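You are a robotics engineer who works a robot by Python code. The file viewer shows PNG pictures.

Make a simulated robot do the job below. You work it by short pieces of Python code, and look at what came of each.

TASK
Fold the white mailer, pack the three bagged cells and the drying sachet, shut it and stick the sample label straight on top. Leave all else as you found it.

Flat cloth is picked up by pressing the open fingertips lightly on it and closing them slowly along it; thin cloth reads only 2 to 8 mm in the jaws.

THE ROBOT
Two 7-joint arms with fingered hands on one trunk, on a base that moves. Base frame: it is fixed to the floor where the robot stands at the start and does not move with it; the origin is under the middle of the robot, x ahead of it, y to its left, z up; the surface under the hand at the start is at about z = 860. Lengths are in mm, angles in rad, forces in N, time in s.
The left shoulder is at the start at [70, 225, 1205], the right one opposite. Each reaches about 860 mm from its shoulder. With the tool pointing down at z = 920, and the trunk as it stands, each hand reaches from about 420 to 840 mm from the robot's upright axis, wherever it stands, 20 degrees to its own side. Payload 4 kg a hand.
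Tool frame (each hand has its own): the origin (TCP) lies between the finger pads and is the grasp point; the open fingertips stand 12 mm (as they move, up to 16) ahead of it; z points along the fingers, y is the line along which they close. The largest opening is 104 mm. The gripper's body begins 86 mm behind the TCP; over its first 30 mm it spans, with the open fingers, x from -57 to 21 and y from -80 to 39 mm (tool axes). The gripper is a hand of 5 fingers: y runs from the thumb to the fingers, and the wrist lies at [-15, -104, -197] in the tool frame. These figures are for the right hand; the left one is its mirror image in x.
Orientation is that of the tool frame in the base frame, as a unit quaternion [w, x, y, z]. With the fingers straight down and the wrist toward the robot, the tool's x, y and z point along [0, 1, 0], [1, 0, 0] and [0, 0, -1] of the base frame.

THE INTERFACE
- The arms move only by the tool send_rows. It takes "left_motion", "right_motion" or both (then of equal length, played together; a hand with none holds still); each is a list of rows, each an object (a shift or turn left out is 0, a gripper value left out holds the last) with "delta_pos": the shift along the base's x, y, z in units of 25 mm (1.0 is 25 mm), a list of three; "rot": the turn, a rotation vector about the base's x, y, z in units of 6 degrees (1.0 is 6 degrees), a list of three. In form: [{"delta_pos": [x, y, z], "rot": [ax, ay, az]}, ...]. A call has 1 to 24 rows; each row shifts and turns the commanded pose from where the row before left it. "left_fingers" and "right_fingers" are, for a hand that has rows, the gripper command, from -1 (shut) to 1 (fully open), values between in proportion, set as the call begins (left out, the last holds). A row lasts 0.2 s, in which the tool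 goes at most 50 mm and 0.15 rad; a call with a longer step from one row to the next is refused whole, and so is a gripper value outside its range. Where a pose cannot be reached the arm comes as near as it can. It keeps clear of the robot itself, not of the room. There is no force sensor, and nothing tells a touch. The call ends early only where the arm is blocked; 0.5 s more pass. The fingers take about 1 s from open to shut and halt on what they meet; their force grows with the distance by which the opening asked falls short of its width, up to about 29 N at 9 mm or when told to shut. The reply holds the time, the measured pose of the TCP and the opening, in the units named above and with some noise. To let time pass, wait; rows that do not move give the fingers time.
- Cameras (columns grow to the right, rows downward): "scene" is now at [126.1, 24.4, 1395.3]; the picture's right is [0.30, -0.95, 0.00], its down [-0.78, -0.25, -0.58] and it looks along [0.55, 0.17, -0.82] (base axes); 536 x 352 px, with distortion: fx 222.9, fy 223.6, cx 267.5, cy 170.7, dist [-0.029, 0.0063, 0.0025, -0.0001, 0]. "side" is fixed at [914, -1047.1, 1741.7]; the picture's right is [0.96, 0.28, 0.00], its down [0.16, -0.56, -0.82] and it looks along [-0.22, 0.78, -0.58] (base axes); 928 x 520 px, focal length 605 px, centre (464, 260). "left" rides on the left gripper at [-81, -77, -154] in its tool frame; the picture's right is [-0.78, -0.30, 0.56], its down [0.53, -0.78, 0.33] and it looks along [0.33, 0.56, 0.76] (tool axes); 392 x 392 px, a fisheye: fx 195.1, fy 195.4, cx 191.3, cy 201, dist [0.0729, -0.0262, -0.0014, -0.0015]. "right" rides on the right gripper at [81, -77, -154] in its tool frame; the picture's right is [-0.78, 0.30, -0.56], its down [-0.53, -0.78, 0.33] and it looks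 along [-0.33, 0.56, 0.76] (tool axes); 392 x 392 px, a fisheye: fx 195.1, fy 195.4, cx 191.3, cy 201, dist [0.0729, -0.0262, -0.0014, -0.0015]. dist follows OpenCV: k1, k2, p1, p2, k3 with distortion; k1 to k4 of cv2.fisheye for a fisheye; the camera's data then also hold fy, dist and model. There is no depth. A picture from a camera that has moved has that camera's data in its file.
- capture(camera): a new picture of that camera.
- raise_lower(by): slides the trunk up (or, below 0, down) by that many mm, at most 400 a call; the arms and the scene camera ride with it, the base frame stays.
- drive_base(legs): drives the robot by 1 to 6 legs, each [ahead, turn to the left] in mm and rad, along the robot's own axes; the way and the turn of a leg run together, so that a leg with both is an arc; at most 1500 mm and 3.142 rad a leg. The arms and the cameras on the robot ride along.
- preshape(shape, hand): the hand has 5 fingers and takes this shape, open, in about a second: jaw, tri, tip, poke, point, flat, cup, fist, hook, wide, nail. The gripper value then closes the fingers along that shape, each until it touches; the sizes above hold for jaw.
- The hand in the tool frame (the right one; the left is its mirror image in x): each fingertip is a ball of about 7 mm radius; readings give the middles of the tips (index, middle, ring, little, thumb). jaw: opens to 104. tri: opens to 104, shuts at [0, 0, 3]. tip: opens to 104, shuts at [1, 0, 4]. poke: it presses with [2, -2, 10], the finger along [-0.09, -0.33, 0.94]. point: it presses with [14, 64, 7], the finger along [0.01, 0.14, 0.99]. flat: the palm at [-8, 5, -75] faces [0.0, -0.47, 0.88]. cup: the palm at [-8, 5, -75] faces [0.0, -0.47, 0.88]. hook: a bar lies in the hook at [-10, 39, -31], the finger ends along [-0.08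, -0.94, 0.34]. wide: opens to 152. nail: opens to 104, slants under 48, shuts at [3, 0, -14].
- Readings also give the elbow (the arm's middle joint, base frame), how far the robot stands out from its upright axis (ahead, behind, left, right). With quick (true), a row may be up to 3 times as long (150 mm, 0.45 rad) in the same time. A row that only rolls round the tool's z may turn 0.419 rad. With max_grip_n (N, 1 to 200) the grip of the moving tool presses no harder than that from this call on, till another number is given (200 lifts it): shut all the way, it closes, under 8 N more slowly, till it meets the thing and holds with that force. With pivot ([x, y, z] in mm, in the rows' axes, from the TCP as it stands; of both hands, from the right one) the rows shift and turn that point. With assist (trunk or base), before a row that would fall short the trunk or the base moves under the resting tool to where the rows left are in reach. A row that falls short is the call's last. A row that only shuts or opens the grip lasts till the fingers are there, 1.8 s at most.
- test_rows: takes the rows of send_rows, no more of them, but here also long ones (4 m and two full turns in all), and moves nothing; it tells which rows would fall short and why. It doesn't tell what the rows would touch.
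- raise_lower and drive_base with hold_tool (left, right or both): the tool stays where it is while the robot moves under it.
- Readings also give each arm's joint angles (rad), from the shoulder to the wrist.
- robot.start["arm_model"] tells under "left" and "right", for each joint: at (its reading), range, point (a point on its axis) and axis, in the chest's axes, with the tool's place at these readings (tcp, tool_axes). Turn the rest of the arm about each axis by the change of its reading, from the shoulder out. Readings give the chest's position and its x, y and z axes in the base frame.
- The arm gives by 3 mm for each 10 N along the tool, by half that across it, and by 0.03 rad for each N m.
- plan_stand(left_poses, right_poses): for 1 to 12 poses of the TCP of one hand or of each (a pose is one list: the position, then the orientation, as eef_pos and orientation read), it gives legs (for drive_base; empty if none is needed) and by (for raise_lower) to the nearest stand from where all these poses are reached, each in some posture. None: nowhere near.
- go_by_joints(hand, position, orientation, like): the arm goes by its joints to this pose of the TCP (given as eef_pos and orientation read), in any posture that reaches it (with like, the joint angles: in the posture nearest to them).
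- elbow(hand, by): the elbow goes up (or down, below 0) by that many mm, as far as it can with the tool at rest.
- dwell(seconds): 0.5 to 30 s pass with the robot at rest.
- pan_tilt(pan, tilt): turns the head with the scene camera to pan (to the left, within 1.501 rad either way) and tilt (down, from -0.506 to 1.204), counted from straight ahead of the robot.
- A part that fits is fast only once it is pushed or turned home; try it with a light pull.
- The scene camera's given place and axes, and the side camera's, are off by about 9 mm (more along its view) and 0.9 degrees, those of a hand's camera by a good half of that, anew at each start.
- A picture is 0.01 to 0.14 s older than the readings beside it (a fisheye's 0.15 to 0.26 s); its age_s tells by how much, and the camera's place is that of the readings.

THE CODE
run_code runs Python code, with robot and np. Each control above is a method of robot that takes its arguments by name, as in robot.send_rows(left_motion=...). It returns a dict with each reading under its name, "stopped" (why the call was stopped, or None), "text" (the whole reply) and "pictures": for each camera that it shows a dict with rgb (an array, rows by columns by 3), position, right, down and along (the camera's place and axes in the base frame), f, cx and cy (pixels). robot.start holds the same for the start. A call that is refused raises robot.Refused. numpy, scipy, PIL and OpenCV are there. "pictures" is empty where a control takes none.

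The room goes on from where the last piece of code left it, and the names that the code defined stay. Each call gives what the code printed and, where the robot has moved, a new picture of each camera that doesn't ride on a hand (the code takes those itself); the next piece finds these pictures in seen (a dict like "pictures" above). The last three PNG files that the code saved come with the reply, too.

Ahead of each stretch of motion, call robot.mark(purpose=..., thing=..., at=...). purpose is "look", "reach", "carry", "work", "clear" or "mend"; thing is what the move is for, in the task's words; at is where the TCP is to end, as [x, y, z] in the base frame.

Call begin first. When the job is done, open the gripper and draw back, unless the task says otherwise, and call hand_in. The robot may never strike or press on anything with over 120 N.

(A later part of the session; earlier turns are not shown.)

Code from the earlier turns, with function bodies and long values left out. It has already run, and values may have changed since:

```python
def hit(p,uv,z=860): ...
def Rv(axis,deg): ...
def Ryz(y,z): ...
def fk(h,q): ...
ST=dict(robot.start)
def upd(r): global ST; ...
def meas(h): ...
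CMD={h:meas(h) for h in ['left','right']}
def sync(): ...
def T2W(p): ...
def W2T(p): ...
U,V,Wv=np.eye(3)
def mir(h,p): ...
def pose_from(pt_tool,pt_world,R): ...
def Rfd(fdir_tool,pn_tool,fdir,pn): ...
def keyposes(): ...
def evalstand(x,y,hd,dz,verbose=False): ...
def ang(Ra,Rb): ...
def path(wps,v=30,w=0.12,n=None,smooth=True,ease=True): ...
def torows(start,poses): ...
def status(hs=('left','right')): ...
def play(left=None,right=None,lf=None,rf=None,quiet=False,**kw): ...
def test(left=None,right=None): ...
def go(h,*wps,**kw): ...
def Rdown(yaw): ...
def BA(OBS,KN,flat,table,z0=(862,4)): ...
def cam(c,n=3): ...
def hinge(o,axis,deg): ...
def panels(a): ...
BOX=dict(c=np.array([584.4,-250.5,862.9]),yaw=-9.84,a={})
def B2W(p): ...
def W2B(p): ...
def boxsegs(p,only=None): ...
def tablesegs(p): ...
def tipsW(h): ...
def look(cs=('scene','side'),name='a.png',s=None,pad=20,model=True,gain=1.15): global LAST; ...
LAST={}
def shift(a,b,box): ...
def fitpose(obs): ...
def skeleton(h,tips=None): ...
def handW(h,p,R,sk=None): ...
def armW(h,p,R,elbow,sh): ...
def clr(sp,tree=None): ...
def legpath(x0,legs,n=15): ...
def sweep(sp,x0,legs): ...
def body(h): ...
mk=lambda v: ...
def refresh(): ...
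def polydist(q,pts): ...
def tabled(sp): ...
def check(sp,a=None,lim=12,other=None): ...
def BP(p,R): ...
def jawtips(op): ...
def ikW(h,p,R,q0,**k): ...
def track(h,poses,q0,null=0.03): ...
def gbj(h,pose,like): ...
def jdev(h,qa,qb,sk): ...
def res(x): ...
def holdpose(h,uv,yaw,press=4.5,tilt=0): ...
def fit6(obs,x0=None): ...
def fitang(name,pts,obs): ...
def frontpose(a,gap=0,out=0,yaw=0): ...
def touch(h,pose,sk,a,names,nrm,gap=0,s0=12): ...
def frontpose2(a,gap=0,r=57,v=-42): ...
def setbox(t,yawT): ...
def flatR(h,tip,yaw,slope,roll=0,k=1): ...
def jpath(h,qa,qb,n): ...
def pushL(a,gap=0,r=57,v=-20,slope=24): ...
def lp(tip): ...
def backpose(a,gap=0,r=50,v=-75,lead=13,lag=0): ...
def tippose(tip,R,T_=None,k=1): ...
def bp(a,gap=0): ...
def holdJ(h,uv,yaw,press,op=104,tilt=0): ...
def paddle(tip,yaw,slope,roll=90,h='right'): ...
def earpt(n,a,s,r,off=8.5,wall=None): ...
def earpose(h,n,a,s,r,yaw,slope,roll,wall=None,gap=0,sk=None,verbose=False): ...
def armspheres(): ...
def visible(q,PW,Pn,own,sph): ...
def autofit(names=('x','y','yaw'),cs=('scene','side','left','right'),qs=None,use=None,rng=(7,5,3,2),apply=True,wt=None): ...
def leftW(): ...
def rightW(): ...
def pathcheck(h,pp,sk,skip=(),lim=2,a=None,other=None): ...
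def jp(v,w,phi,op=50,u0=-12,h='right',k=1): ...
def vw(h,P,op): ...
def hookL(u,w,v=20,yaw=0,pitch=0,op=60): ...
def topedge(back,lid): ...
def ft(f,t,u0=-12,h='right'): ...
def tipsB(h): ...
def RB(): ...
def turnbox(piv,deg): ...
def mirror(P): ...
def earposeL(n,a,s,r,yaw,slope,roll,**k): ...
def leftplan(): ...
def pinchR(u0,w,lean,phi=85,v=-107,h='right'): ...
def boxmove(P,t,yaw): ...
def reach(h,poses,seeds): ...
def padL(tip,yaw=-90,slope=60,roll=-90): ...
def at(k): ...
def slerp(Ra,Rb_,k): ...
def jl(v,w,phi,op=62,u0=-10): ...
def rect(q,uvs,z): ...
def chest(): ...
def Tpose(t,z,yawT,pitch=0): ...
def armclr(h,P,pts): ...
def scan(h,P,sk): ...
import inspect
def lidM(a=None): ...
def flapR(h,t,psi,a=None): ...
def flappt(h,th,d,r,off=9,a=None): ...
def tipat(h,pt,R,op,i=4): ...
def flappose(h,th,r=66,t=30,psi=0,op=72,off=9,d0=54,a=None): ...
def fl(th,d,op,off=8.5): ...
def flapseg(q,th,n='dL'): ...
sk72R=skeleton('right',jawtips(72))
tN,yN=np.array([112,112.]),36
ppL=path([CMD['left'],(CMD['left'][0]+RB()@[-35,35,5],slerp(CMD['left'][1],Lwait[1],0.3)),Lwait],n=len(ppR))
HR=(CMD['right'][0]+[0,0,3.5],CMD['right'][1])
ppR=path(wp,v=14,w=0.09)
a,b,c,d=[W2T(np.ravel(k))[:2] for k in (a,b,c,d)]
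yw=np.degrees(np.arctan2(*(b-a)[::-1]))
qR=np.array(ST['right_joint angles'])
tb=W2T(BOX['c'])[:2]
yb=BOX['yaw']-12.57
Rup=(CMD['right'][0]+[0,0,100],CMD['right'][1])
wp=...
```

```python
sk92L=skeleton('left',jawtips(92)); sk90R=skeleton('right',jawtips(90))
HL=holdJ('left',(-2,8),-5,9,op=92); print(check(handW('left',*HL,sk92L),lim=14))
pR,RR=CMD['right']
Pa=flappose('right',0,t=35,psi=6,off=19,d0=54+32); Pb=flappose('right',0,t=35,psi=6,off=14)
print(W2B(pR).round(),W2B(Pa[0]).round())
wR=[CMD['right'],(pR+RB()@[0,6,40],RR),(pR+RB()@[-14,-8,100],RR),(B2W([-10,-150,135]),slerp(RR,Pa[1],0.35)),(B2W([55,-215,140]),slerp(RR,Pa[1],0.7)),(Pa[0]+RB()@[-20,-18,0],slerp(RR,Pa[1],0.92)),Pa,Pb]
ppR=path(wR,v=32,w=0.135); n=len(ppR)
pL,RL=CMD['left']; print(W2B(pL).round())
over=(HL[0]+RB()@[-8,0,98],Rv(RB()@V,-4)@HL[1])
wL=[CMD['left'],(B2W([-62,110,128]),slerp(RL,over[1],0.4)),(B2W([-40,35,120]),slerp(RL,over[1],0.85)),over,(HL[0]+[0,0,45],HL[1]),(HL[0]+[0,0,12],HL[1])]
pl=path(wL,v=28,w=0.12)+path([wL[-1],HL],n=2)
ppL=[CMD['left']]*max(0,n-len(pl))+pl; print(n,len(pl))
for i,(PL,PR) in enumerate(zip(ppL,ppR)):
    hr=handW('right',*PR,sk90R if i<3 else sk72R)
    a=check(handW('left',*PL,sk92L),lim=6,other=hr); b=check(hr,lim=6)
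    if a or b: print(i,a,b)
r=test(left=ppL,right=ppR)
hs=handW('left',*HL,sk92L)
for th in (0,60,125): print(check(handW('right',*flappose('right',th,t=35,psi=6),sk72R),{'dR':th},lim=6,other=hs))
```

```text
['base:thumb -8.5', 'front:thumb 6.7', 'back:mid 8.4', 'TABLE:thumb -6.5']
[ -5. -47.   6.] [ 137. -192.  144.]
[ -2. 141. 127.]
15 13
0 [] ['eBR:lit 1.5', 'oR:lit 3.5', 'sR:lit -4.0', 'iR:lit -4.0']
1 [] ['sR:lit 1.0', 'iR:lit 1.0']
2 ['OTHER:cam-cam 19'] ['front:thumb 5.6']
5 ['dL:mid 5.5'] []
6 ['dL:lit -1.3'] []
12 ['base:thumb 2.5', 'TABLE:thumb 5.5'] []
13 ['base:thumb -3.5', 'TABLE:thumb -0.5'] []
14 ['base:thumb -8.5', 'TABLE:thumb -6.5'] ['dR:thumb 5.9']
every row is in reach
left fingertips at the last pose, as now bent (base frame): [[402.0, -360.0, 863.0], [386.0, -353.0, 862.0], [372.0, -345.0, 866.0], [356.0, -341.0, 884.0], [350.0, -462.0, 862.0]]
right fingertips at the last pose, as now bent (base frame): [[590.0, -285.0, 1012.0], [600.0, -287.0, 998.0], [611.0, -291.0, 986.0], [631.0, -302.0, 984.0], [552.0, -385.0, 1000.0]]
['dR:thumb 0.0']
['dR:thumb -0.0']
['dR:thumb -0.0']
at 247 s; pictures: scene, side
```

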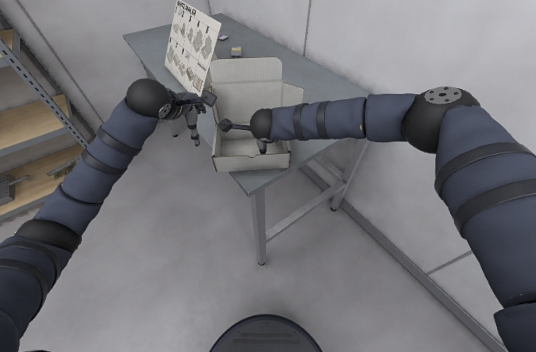

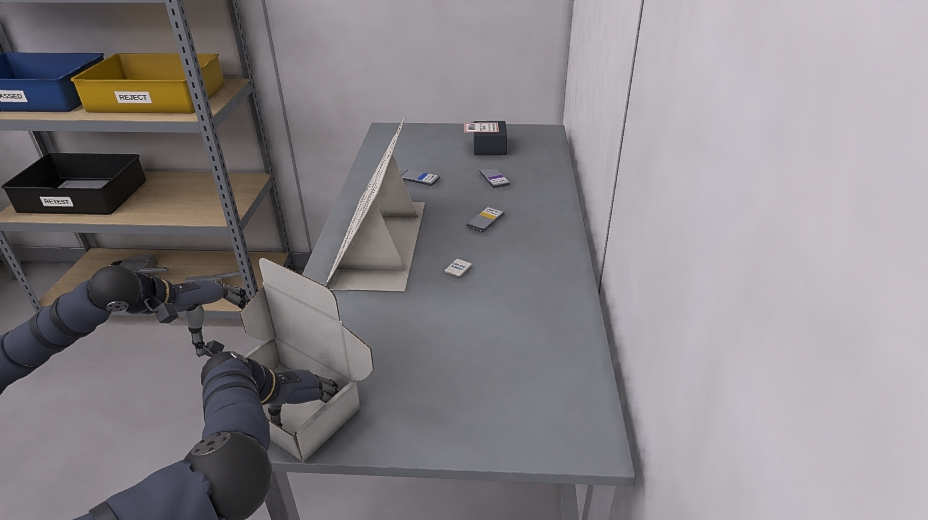

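```python
wR=[CMD['right'],(pR+RB()@[0,2,10],RR),(pR+RB()@[2,16,42],RR),(pR+RB()@[-4,4,92],RR),(B2W([-12,-140,132]),slerp(RR,Pa[1],0.3)),(B2W([50,-215,140]),slerp(RR,Pa[1],0.7)),(Pa[0]+RB()@[-20,-18,0],slerp(RR,Pa[1],0.92)),Pa,Pb]
ppR=path(wR[:3],n=3,ease=False)+path(wR[2:],v=34,w=0.135,ease=False); n=len(ppR)
wL=[CMD['left'],(B2W([-45,158,130]),slerp(RL,over[1],0.15)),(B2W([-78,110,128]),slerp(RL,over[1],0.45)),(B2W([-62,35,118]),slerp(RL,over[1],0.85)),over,(HL[0]+[0,0,45],HL[1]),(HL[0]+[0,0,12],HL[1])]
pl=path(wL,v=30,w=0.12)+path([wL[-1],HL],n=2)
ppL=pl; print(n,len(pl)); m=max(n,len(pl))
ppL=ppL+[ppL[-1]]*(m-len(ppL)); ppR=ppR+[ppR[-1]]*(m-len(ppR))
for i,(PL,PR) in enumerate(zip(ppL,ppR)):
    hr=handW('right',*PR,sk90R if i<2 else sk72R)
    a=check(handW('left',*PL,sk92L),lim=6,other=hr); b=check(hr,lim=6)
    if a or b: print(i,a,b)
r=test(left=ppL,right=ppR)
```

```text
15 14
0 [] ['eBR:lit 1.3', 'oR:lit 3.2', 'sR:lit -4.2', 'iR:lit -4.3']
1 [] ['sR:lit 2.3', 'iR:lit 2.3']
2 ['OTHER:palm-cam 25'] []
3 ['OTHER:palm-cam 13'] []
4 ['OTHER:cam-wrist 20'] []
5 ['OTHER:cam-wrist 23'] []
6 ['OTHER:cam-cam 27'] []
7 ['OTHER:cam-cam 19'] []
11 ['base:thumb 2.5', 'TABLE:thumb 5.5'] []
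12 ['base:thumb -3.5', 'TABLE:thumb -0.5'] []
13 ['base:thumb -8.5', 'TABLE:thumb -6.5'] []
14 ['base:thumb -8.5', 'TABLE:thumb -6.5'] ['dR:thumb 5.9']
every row is in reach
left fingertips at the last pose, as now bent (base frame): [[401.0, -360.0, 863.0], [386.0, -353.0, 862.0], [372.0, -346.0, 866.0], [356.0, -341.0, 884.0], [350.0, -463.0, 862.0]]
right fingertips at the last pose, as now bent (base frame): [[590.0, -285.0, 1012.0], [599.0, -287.0, 998.0], [611.0, -291.0, 986.0], [631.0, -302.0, 984.0], [552.0, -385.0, 1000.0]]
at 247 s; pictures: scene, side
```

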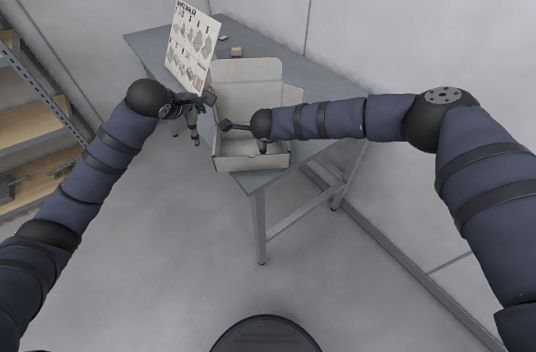

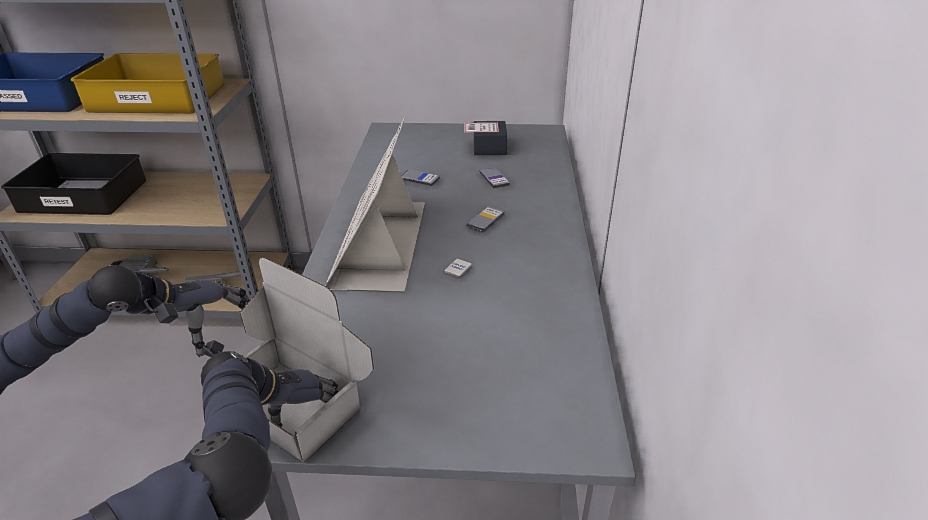

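```python
w1=(B2W([-40,178,130]),slerp(RL,over[1],0.1))
wL=[w1,(B2W([-78,115,128]),slerp(RL,over[1],0.45)),(B2W([-62,35,118]),slerp(RL,over[1],0.85)),over,(HL[0]+[0,0,45],HL[1]),(HL[0]+[0,0,12],HL[1])]
ppL=path([CMD['left'],w1],n=4,ease=False)+path(wL,v=32,w=0.12)+path([wL[-1],HL],n=2)
m=max(len(ppL),len(ppR)); ppR=ppR+[ppR[-1]]*(m-len(ppR)); worst=99
for i,(PL,PR) in enumerate(zip(ppL,ppR)):
    hr=handW('right',*PR,sk90R if i<2 else sk72R)
    a=check(handW('left',*PL,sk92L),lim=6,other=hr); b=check(hr,lim=6)
    if a or b: print(i,a,b)
    for s in a:
        if s.startswith('OTHER'): worst=min(worst,float(s.split()[-1]))
print(m,worst)
if worst>=22:
    robot.mark(purpose='reach',thing='dust flap of the white mailer',at=[float(x) for x in Pb[0]])
    play(left=ppL,right=ppR,lf=2*92/104-1,rf=2*72/104-1)
    _=autofit(names=('x','y','yaw','back','lid','dL','dR','front'),rng=(7,5,3,2))
    look(('scene','side'),'a.png'); look(('left','right'),'b.png',s=2)
```

```text
0 [] ['eBR:lit 1.3', 'oR:lit 3.2', 'sR:lit -4.2', 'iR:lit -4.3']
1 [] ['sR:lit 2.3', 'iR:lit 2.3']
14 ['base:thumb 2.5', 'TABLE:thumb 5.5'] ['dR:thumb 5.9']
15 ['base:thumb -3.5', 'TABLE:thumb -0.5'] ['dR:thumb 5.9']
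16 ['base:thumb -8.5', 'TABLE:thumb -6.5'] ['dR:thumb 5.9']
17 99
["left joints allow a turn about the tool's z of: [1.92, -1.571]", "right joints allow a turn about the tool's z of: [1.047, -0.349]"]
t 251.8 rows 17
left T [ 87.  122.6 873.7] err [1.9 4.9 8.1] rot [ 0.4 -0.6 -0. ] gap 91.4 elbowT [-285.   -7.  992.] q [ 0.8   0.23 -0.83  1.46  0.25 -1.38  0.78]
right T [ 295.3  145.5 1004.5] err [-3.   0.5 -0.9] rot [ 0.2 -0.1  0.1] gap 71.7 elbowT [ 241. -327. 1126.] q [ 1.28  0.38 -1.25  0.69  2.17 -0.62  0.04]
n {'scene': 107, 'side': 133, 'left': 80, 'right': 78} med 0.16 T [ 94.9 117.3 861.5] yawT 58.45 {'back': (88.9, 0.6), 'lid': (2.1, 0.8), 'dL': (90.7, 0.9), 'dR': (2.4, 0.7), 'front': (86.3, 0.4)}
scene box (187, 37, 322, 191) scale 5.195
side box (191, 238, 392, 481) scale 3.292
left box (0, 0, 392, 392) scale 2
right box (0, 0, 392, 392) scale 2
at 252 s; pictures: scene, side, a.png, b.png
```

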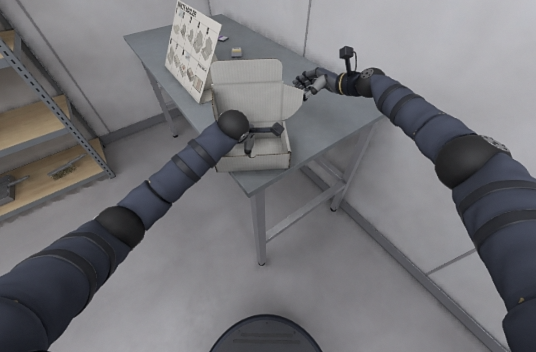

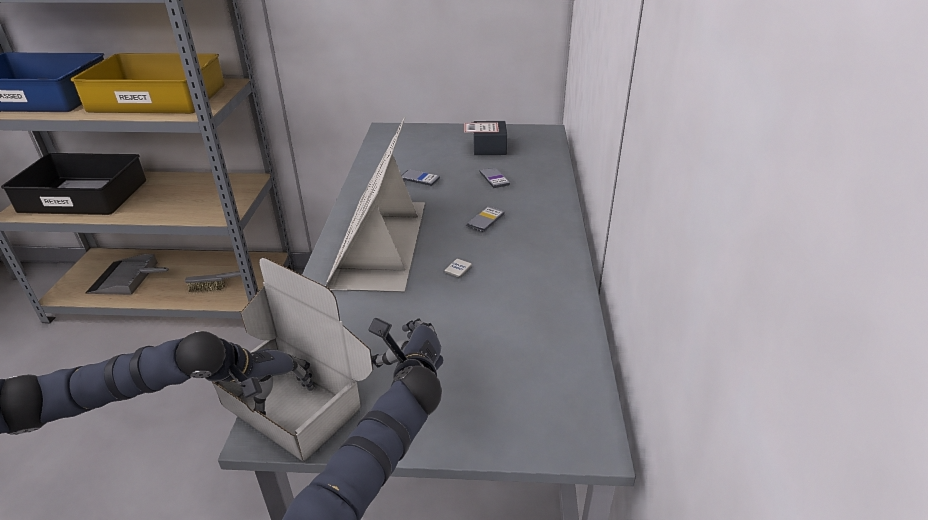

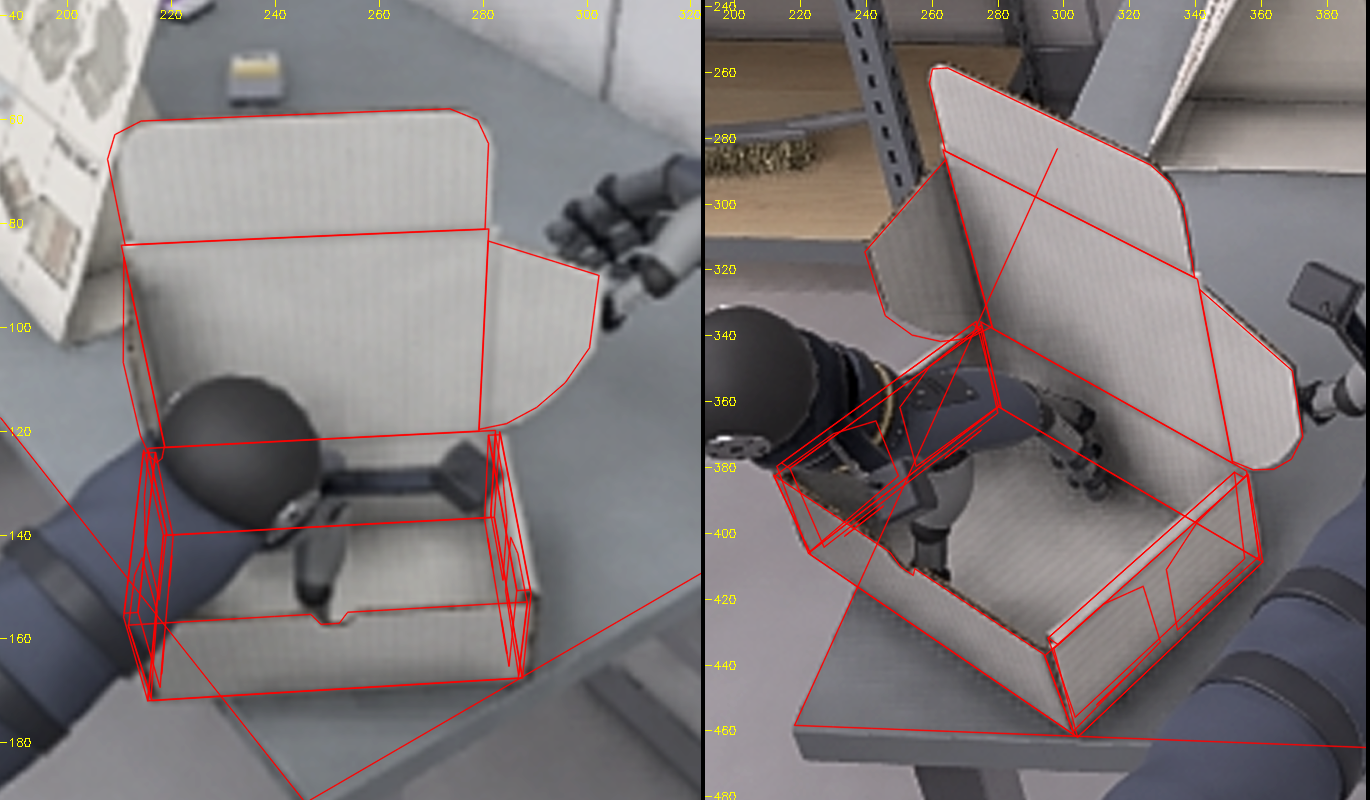

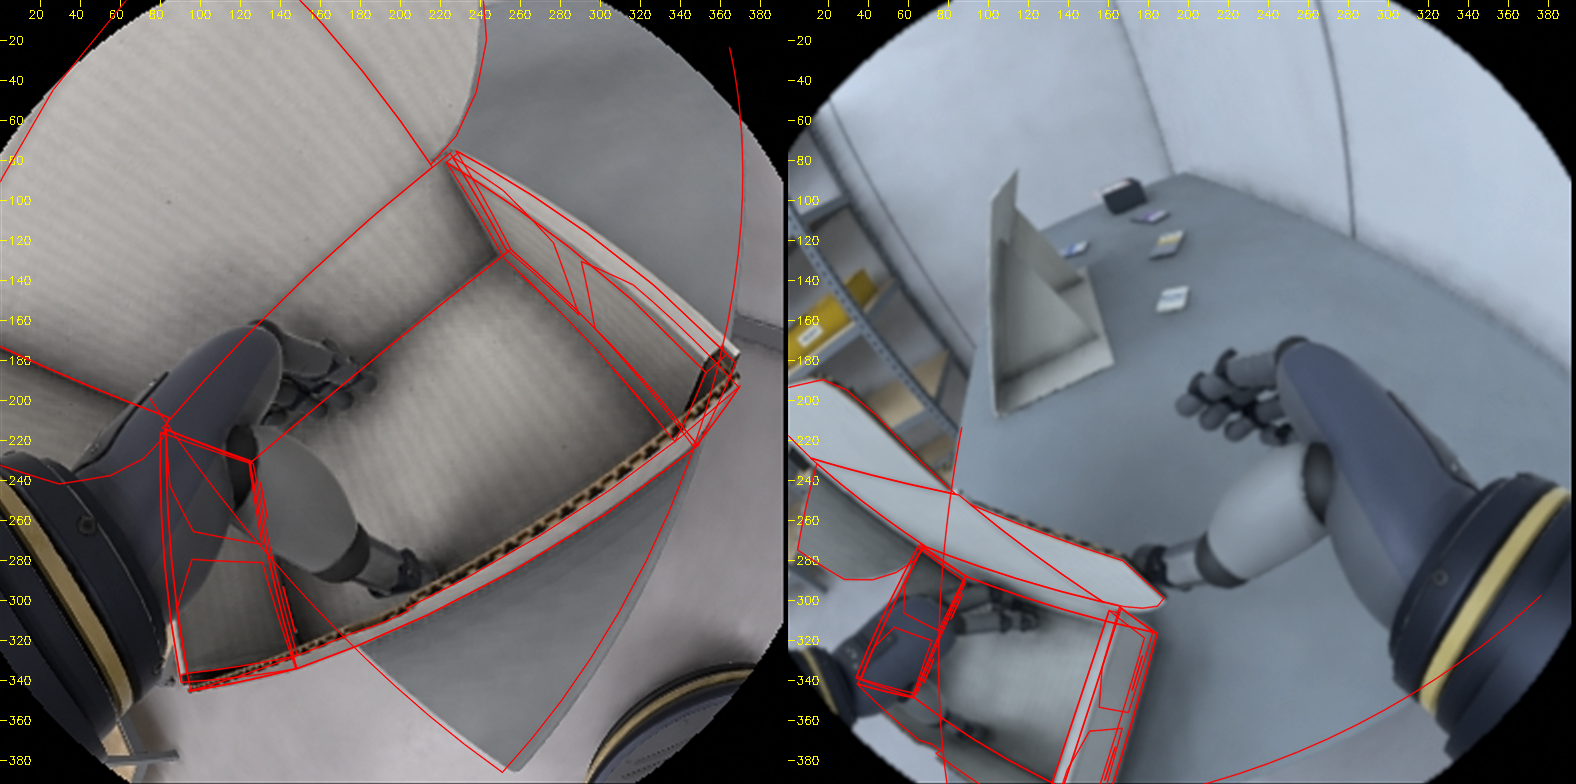

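```python
BOX['a'].update(back=87,lid=4,dL=90,dR=2)
Rr=CMD['right'][1]
def fr(th,d,op,r=68,off=9,a=None): return tipat('right',flappt('right',th,d,r,off,a),Rr,op)
sw=[fr(th,55-7.0*np.radians(th),72) for th in (0,11,24,38,52,67,82,97,111,124,135)]
Pend=fr(172,31,7,off=8.5); Pend=(Pend[0]+RB()@[7,0,0],Rr)
print([W2B(P[0]).round().tolist() for P in (CMD['right'],sw[0],sw[-1],Pend)])
hs=body('left'); print(check(handW('right',*Pend,skeleton('right',jawtips(7))),{'dR':172},lim=3,other=hs))
robot.mark(purpose='work',thing='dust flap of the white mailer',at=[float(x) for x in Pend[0]])
ok=play(right=sw,quiet=True)
BOX['a'].update(dR=130); look(('left','right'),'c.png',s=2,model=False)
if ok:
    play(right=path([sw[-1],Pend],n=3,ease=False)+[Pend]*4,rf=-1,max_grip_n=200)
print(np.array(ST['right_fingertips']))
look(('scene','side'),'a.png',model=False); look(('left','right'),'b.png',s=2,model=False)
```

```text
[[130.0, -159.0, 144.0], [125.0, -161.0, 146.0], [83.0, -85.0, 145.0], [79.0, -73.0, 142.0]]
['lid:thumb -3.3', 'dR:thumb -7.4']
["right joints allow a turn about the tool's z of: [1.571, 0.0]"]
left box (0, 0, 392, 392) scale 2
right box (0, 0, 392, 392) scale 2
["right joints allow a turn about the tool's z of: [1.571, 0.0]"]
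t 256.5 rows 7
right T [ 195.9  145.9 1003.6] err [-2.  -0.7 -0.1] rot [ 0.2 -0.2  0.1] gap 41.2 elbowT [ 263. -350. 1149.] q [ 1.39  0.48 -1.61  1.15  1.93 -0.27  0.62]
[[  6.3  15.9   4. ]
 [-10.6  14.8   4. ]
 [-28.   15.9   1. ]
 [-41.9  14.1 -12.2]
 [ -1.4 -43.9   3.2]]
scene box (187, 36, 309, 191) scale 5.161
side box (191, 237, 380, 481) scale 3.279
left box (0, 0, 392, 392) scale 2
right box (0, 0, 392, 392) scale 2
at 258 s; pictures: scene, side, c.png, a.png, b.png
```

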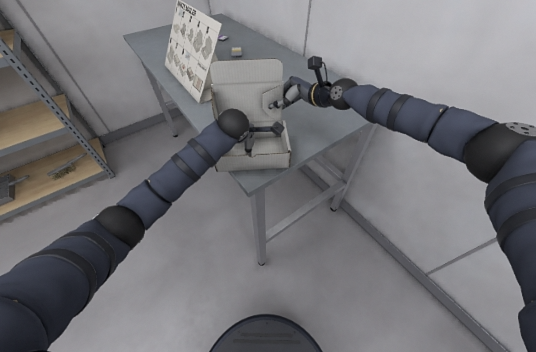

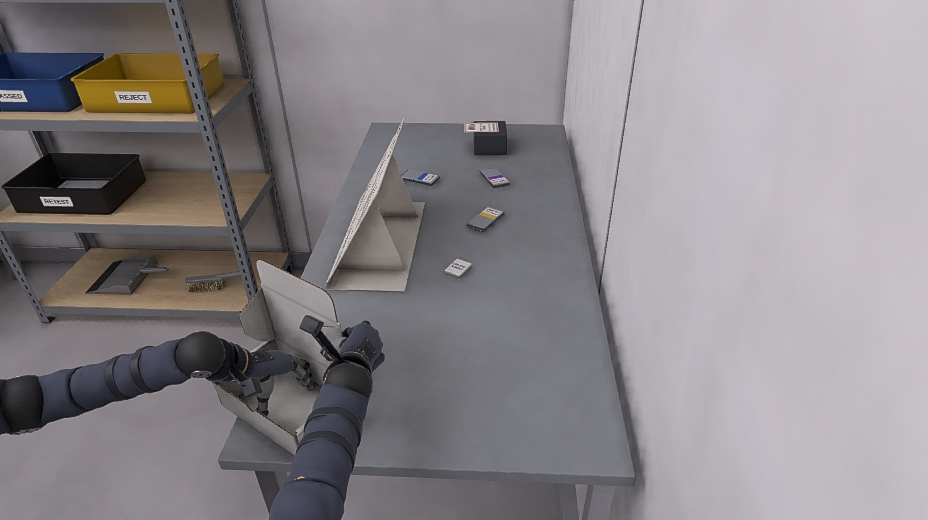

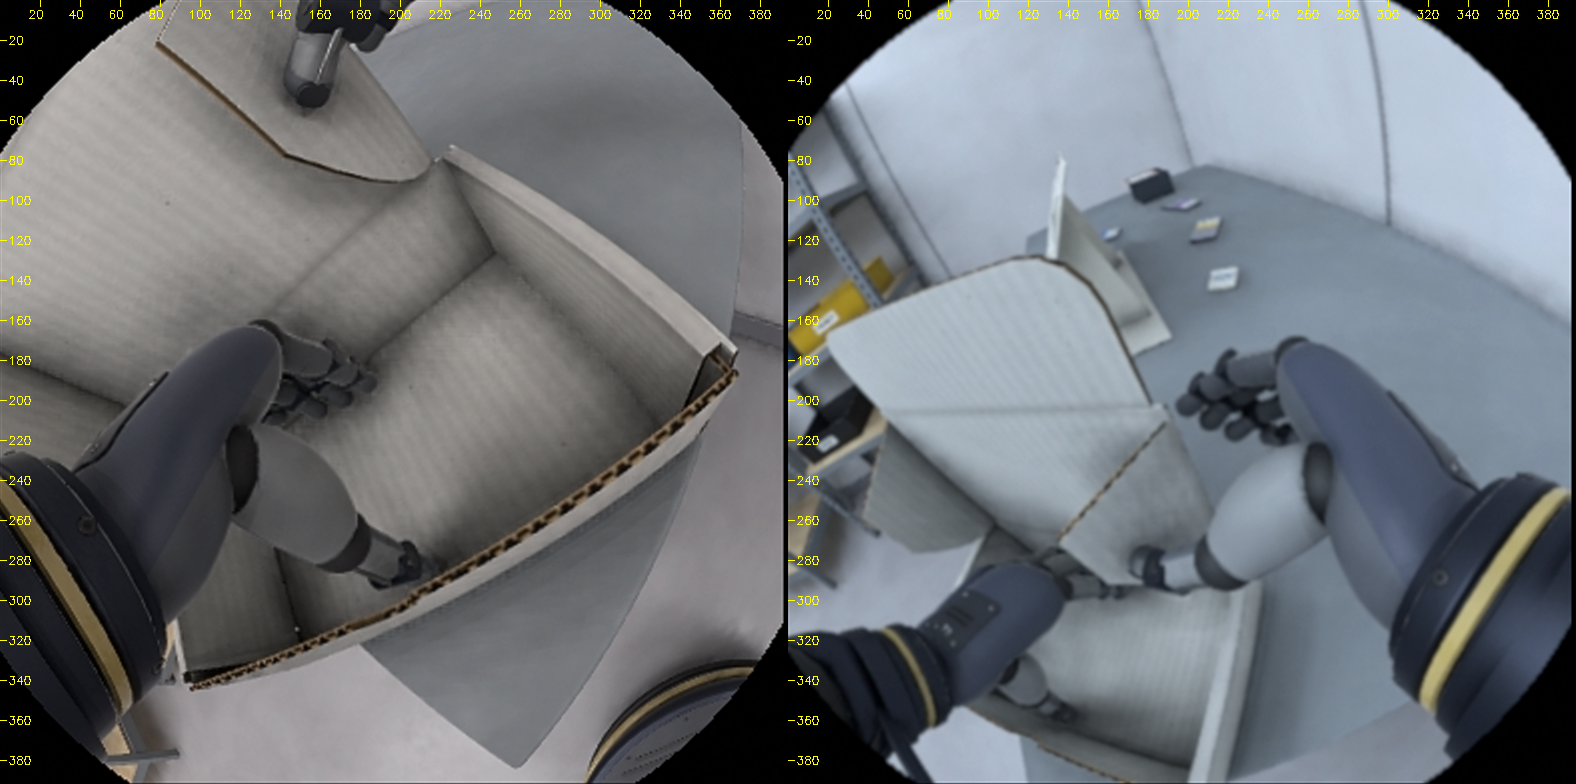

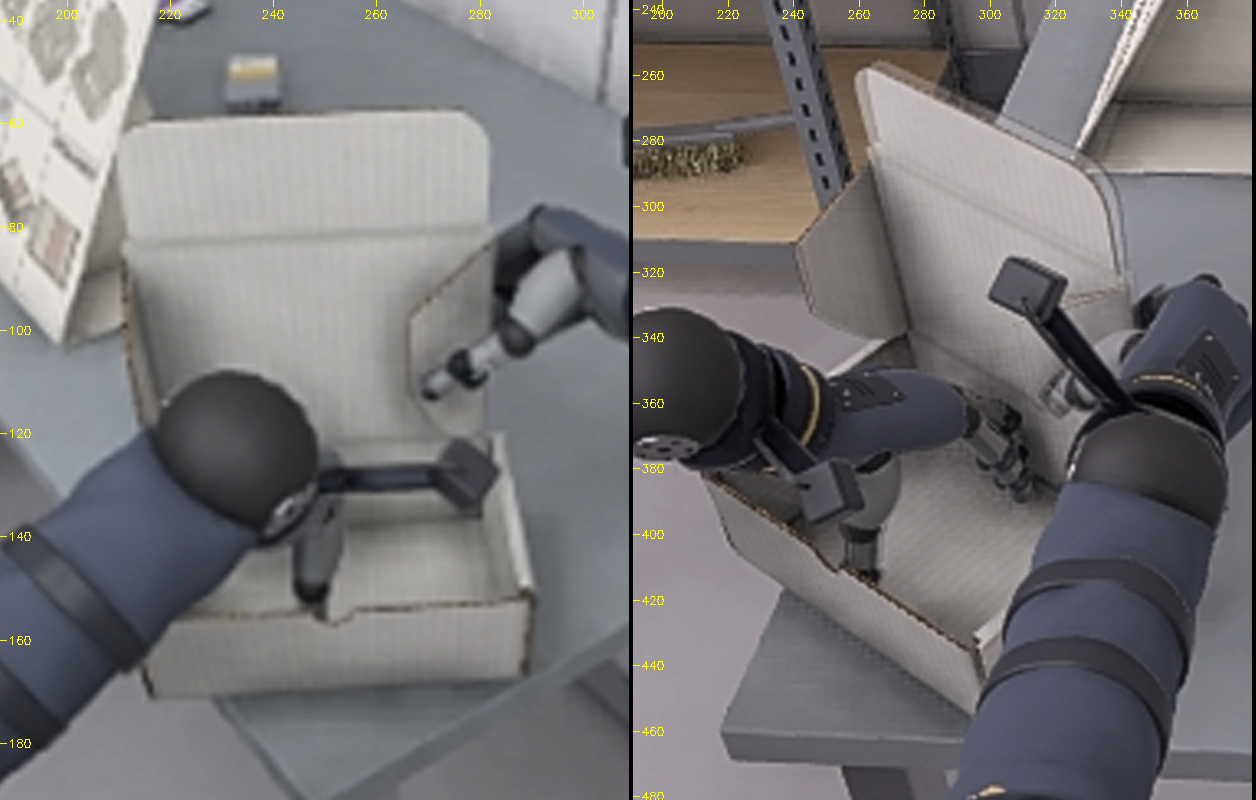

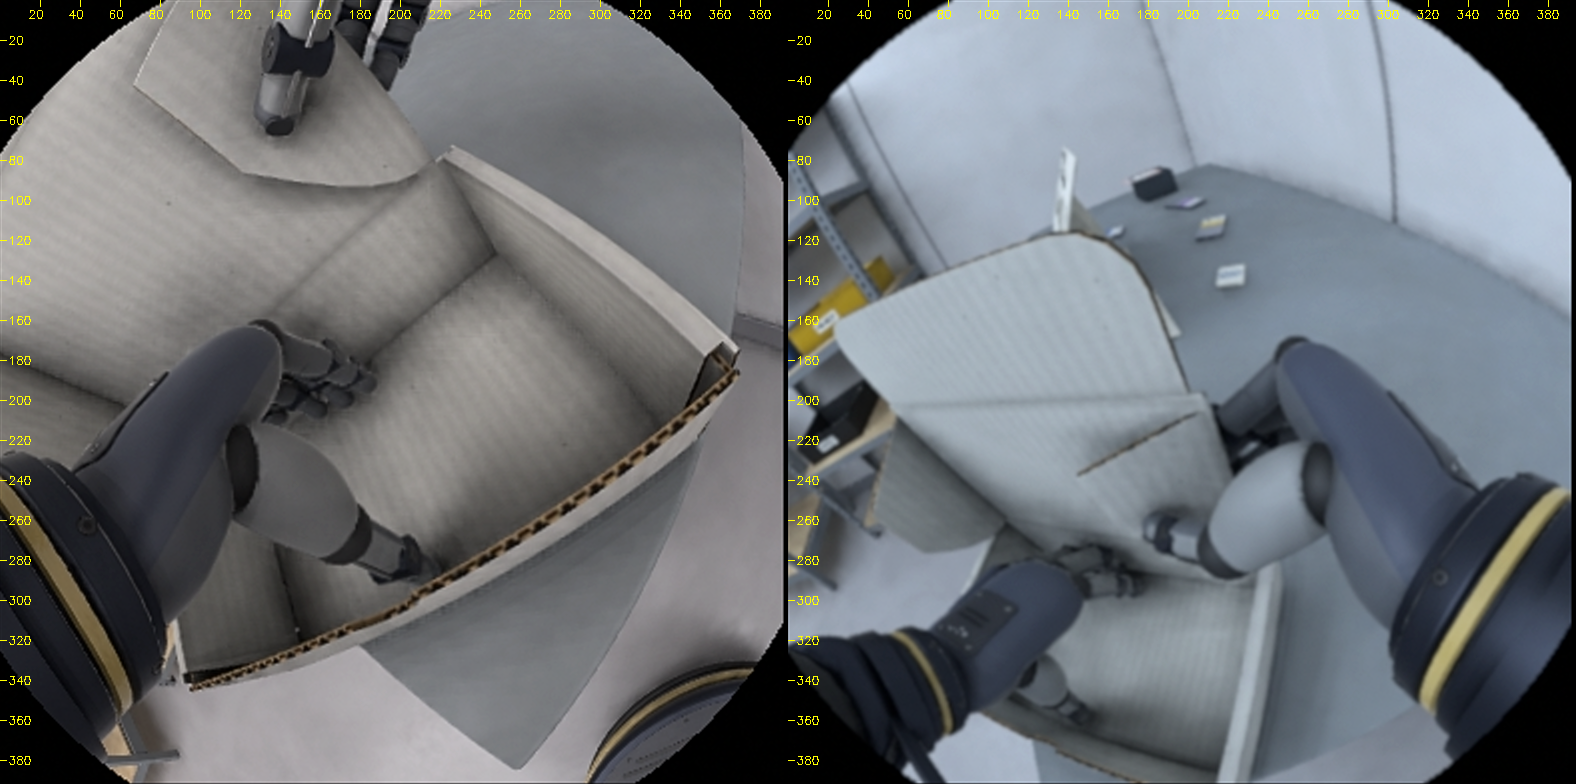

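```python
r=robot.capture(camera='right'); print(r['text'][:1500]); 
try: upd(r)
except Exception as e: print(e)
BOX['a'].update(dR=172)
_=autofit(names=('x','y','yaw','back','lid','dL','dR'),rng=(7,5,3,2))
look(('scene','side'),'a.png'); look(('left','right'),'b.png',s=2)
```

```text
taken
n {'scene': 105, 'side': 91, 'left': 84, 'right': 98} med 0.16 T [ 97.  115.4 861.5] yawT 58.97 {'back': (88.6, 0.7), 'lid': (4.0, 1.0), 'dL': (87.6, 1.1), 'dR': (161.2, 1.2)}
scene box (188, 37, 310, 191) scale 5.195
side box (192, 240, 381, 482) scale 3.306
left box (0, 0, 392, 392) scale 2
right box (0, 0, 392, 392) scale 2
at 258 s; pictures: a.png, b.png
```

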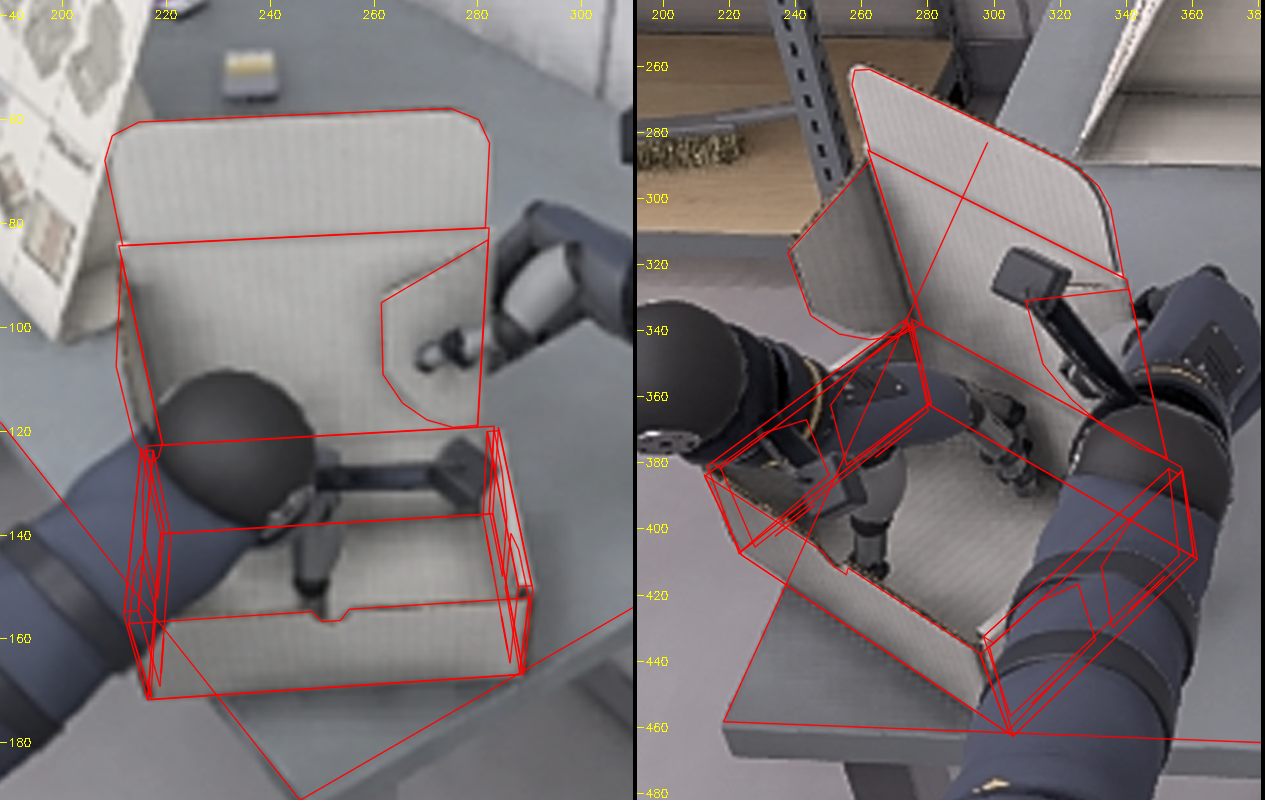

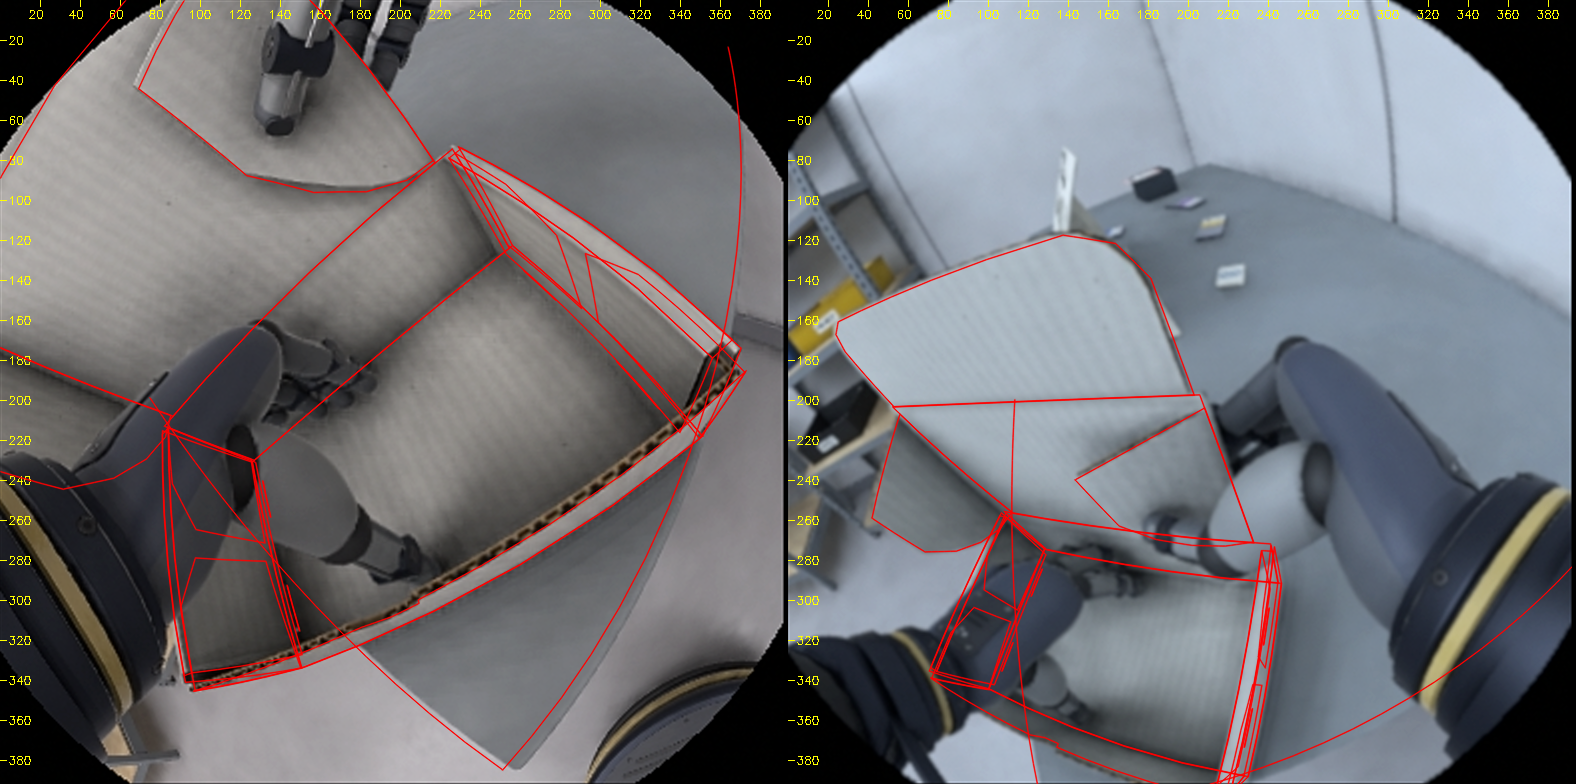

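```python
p0,R0=CMD['right']
play(right=path([CMD['right'],(p0+RB()@[5,3,0],R0)],n=3,ease=False),rf=-1)
print(np.array(ST['right_fingertips']))
_=autofit(names=('back','lid','dL','dR'),rng=(7,5,3,2))
look(('left','right'),'b.png',s=2)
```

```text
["right joints allow a turn about the tool's z of: [1.396, 0.0]"]
t 259.2 rows 3
right T [ 198.5  151.  1004.6] err [ 0.6 -1.3  0.9] rot [ 0.1 -0.1  0.1] gap 1.7 elbowT [ 259. -345. 1148.] q [ 1.38  0.46 -1.59  1.12  1.94 -0.29  0.59]
[[  6.6  -3.6   2.2]
 [ -9.8  -4.8   3. ]
 [-26.7  -1.9  -0.5]
 [-40.6   2.7 -12.2]
 [  1.4 -20.3   2.5]]
n {'scene': 100, 'side': 85, 'left': 87, 'right': 99} med 0.18 T [ 97.  115.4 861.5] yawT 58.97 {'back': (92.0, 0.7), 'lid': (-3.0, 1.0), 'dL': (86.6, 1.2), 'dR': (170.7, 1.3)}
left box (0, 0, 392, 392) scale 2
right box (0, 0, 392, 392) scale 2
at 259 s; pictures: scene, side, b.png
```

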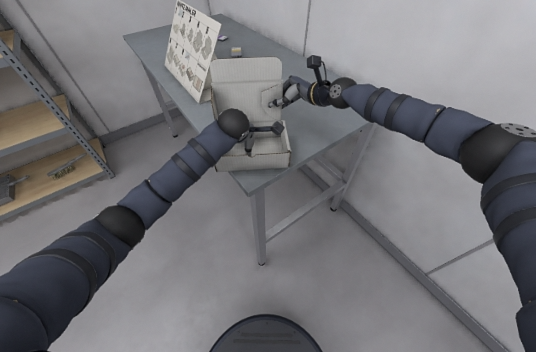

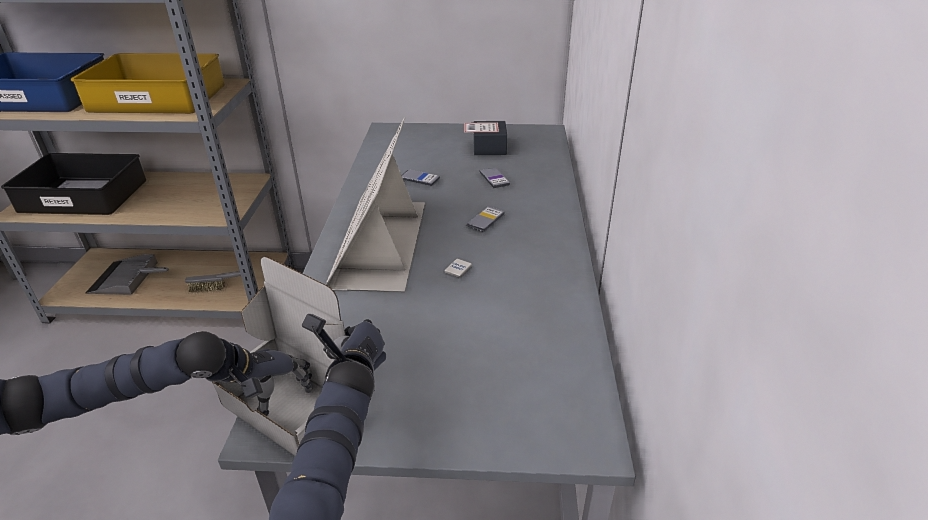

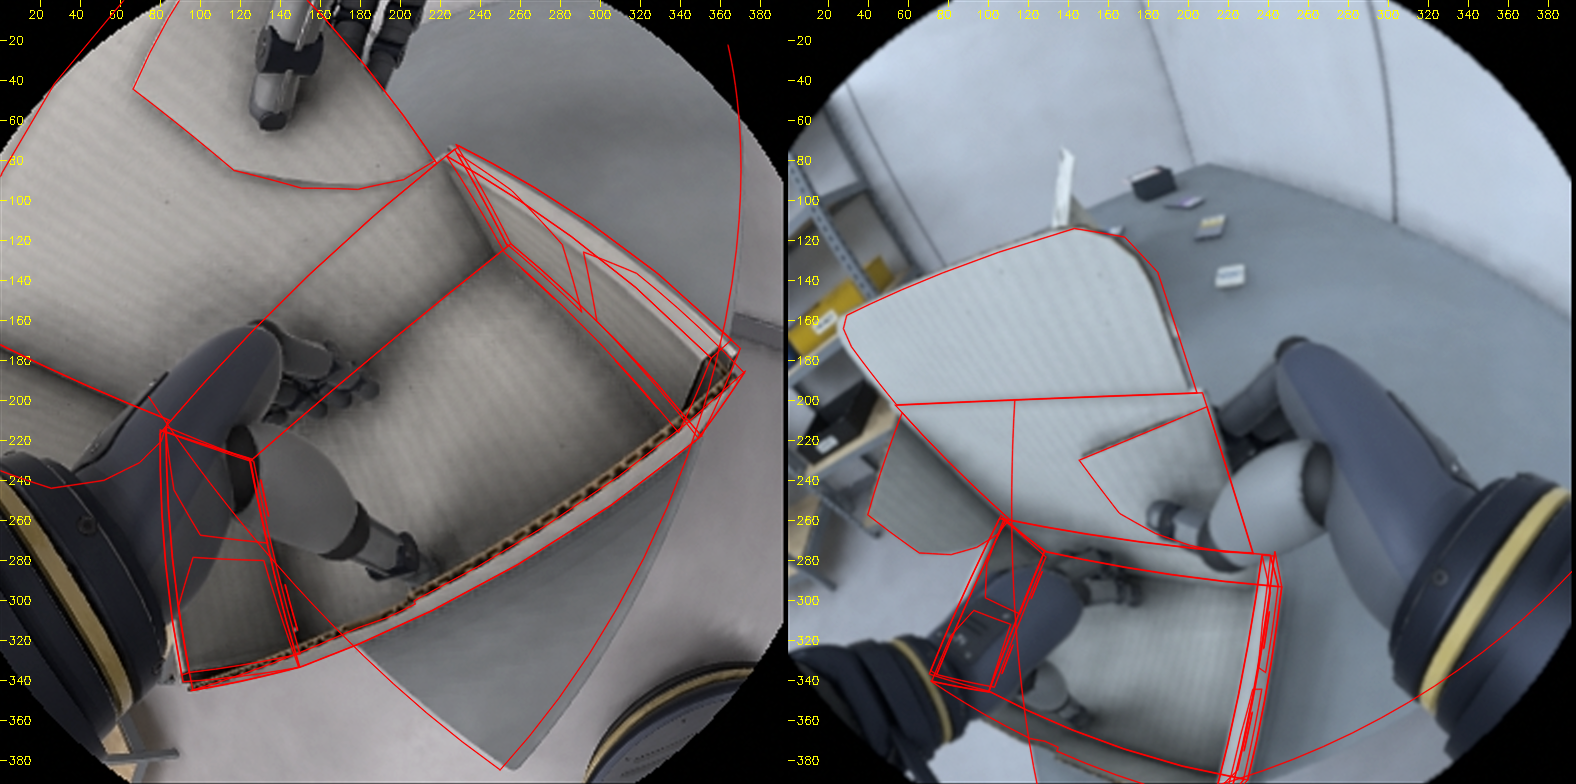

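```python
BOX['a'].update(back=88.5,lid=0.5,dL=89,dR=171)
def robpose(a,l,z,yaw,pitch=0):
    x,y,hd=ST['robot x, y, heading']; Rb=Rv(Wv,np.degrees(hd)+1e-9)
    p=np.array([x,y,0])+Rb@[a,l,0]; p[2]=z
    return p,Rb@Rv(Wv,yaw+1e-9)@Rv(V,-pitch+1e-9)@Ryz(U,-Wv)
tb=W2T(BOX['c'])[:2]; yb=BOX['yaw']-12.57
tF,yF=np.array([180,190.]),-27
H=(CMD['right'][0]+[0,0,2],CMD['right'][1])
wp=[CMD['right']]+[boxmove(H,tb+(tF-tb)*k1,yb+(yF-yb)*k2) for k1,k2 in ((0.25,0.12),(0.55,0.4),(0.8,0.7),(1,1))]
pr=path(wp,v=22,w=0.11); 
pL,RL=CMD['left']; Ltr=robpose(450,260,1000,-25,10)
pl=path([CMD['left'],(pL+RB()@[1,0,14],RL),(pL+RB()@[1,0,50],RL),(pL+RB()@[-8,4,100],RL)],n=4,ease=False)
pl+=path([pl[-1],(pL+RB()@[-85,30,125],slerp(RL,Ltr[1],0.3)),Ltr],v=36,w=0.1,ease=True)
ppR=[CMD['right']]*5+pr; m=max(len(ppR),len(pl)); ppL=pl+[pl[-1]]*(m-len(pl)); print(len(pl),len(ppR))
oldB=(BOX['c'].copy(),BOX['yaw']); skRn=skeleton('right')
for i,(PL,PR) in enumerate(zip(ppL,ppR)):
    Rrel=PR[1]@H[1].T; BOX['yaw']=oldB[1]+np.degrees(np.arctan2(Rrel[1,0],Rrel[0,0])); BOX['c'][:2]=(PR[0]+Rrel@(oldB[0]-H[0]))[:2]
    print(i,round(BOX['yaw']-12.57),check(handW('left',*PL,sk92L),lim=8 if i<5 else 25,other=handW('right',*PR,skRn)),end='; ')
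BOX['c'],BOX['yaw']=oldB[0].copy(),oldB[1]
print(); r=test(left=ppL,right=ppR)
tr=track('right',ppR,np.array(ST['right_joint angles'])); print(tr[-1][0].round(2),W2T(tr[-1][3][3]).round(),min(x[4] for x in tr))
```

```text
13 20
0 59 ['front:thumb 7.2']; 1 59 []; 2 59 []; 3 59 []; 4 59 []; 5 56 []; 6 50 []; 7 44 []; 8 37 []; 9 31 []; 10 25 []; 11 19 []; 12 13 []; 13 7 []; 14 1 []; 15 -6 []; 16 -12 []; 17 -18 []; 18 -24 []; 19 -27 []; 
every row is in reach
left fingertips at the last pose, as now bent (base frame): [[162.0, -470.0, 1003.0], [154.0, -454.0, 1005.0], [144.0, -442.0, 1008.0], [130.0, -432.0, 1025.0], [81.0, -530.0, 986.0]]
right fingertips at the last pose, as now bent (base frame): [[511.0, -398.0, 1009.0], [509.0, -407.0, 995.0], [507.0, -420.0, 983.0], [506.0, -438.0, 978.0], [494.0, -396.0, 1003.0]]
[ 1.01  0.04 -1.08  1.31 -0.29 -1.81  2.53] [ 143. -279. 1039.] 0.19645254800280432
at 259 s; pictures: scene, side
```

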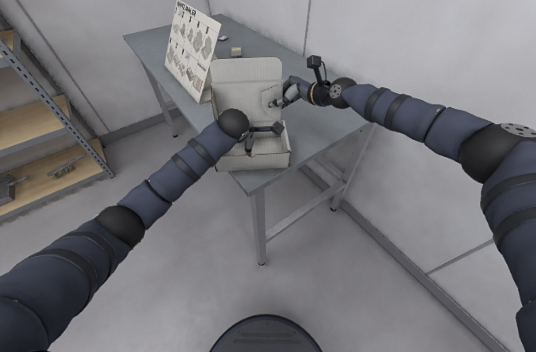

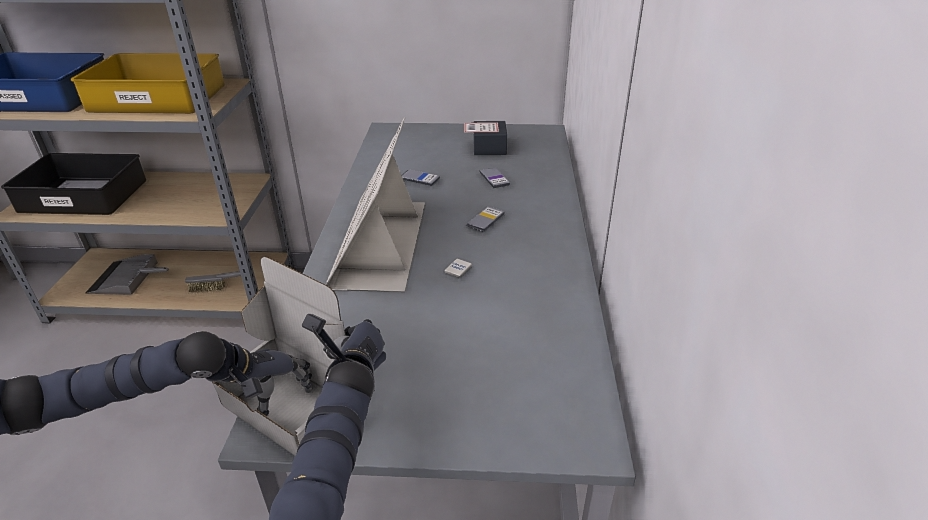

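```python
robot.mark(purpose='carry',thing='white mailer',at=[float(x) for x in ppR[-1][0]])
play(left=ppL,right=ppR)
setbox(tF,yF)
look(('scene','side'),'a.png',pad=40); look(('left','right'),'b.png',s=2)
```

```text
["left joints allow a turn about the tool's z of: [3.665, -1.047]", "right joints allow a turn about the tool's z of: [1.047, -6.283]"]
t 265.1 rows 20
left T [-180.8   89.2  997.5] err [-0.5  2.1 -2.5] rot [-0.1 -0.   0.1] gap 92.2 elbowT [-593.  -23. 1069.] q [ 0.18  1.12 -0.1   2.34  1.03 -1.16  0.35]
right T [ 223.7   94.1 1004.1] err [-0.3  2.1 -1.6] rot [ 0.1 -0.2  0.1] gap 0.2 elbowT [ 131. -277. 1025.] q [ 0.95  0.02 -1.    1.32 -0.4  -1.79  2.48]
scene box (194, 0, 333, 195) scale 4.103
side box (228, 218, 445, 474) scale 3.125
left box (0, 0, 392, 392) scale 2
right box (0, 0, 392, 392) scale 2
at 265 s; pictures: scene, side, a.png, b.png
```

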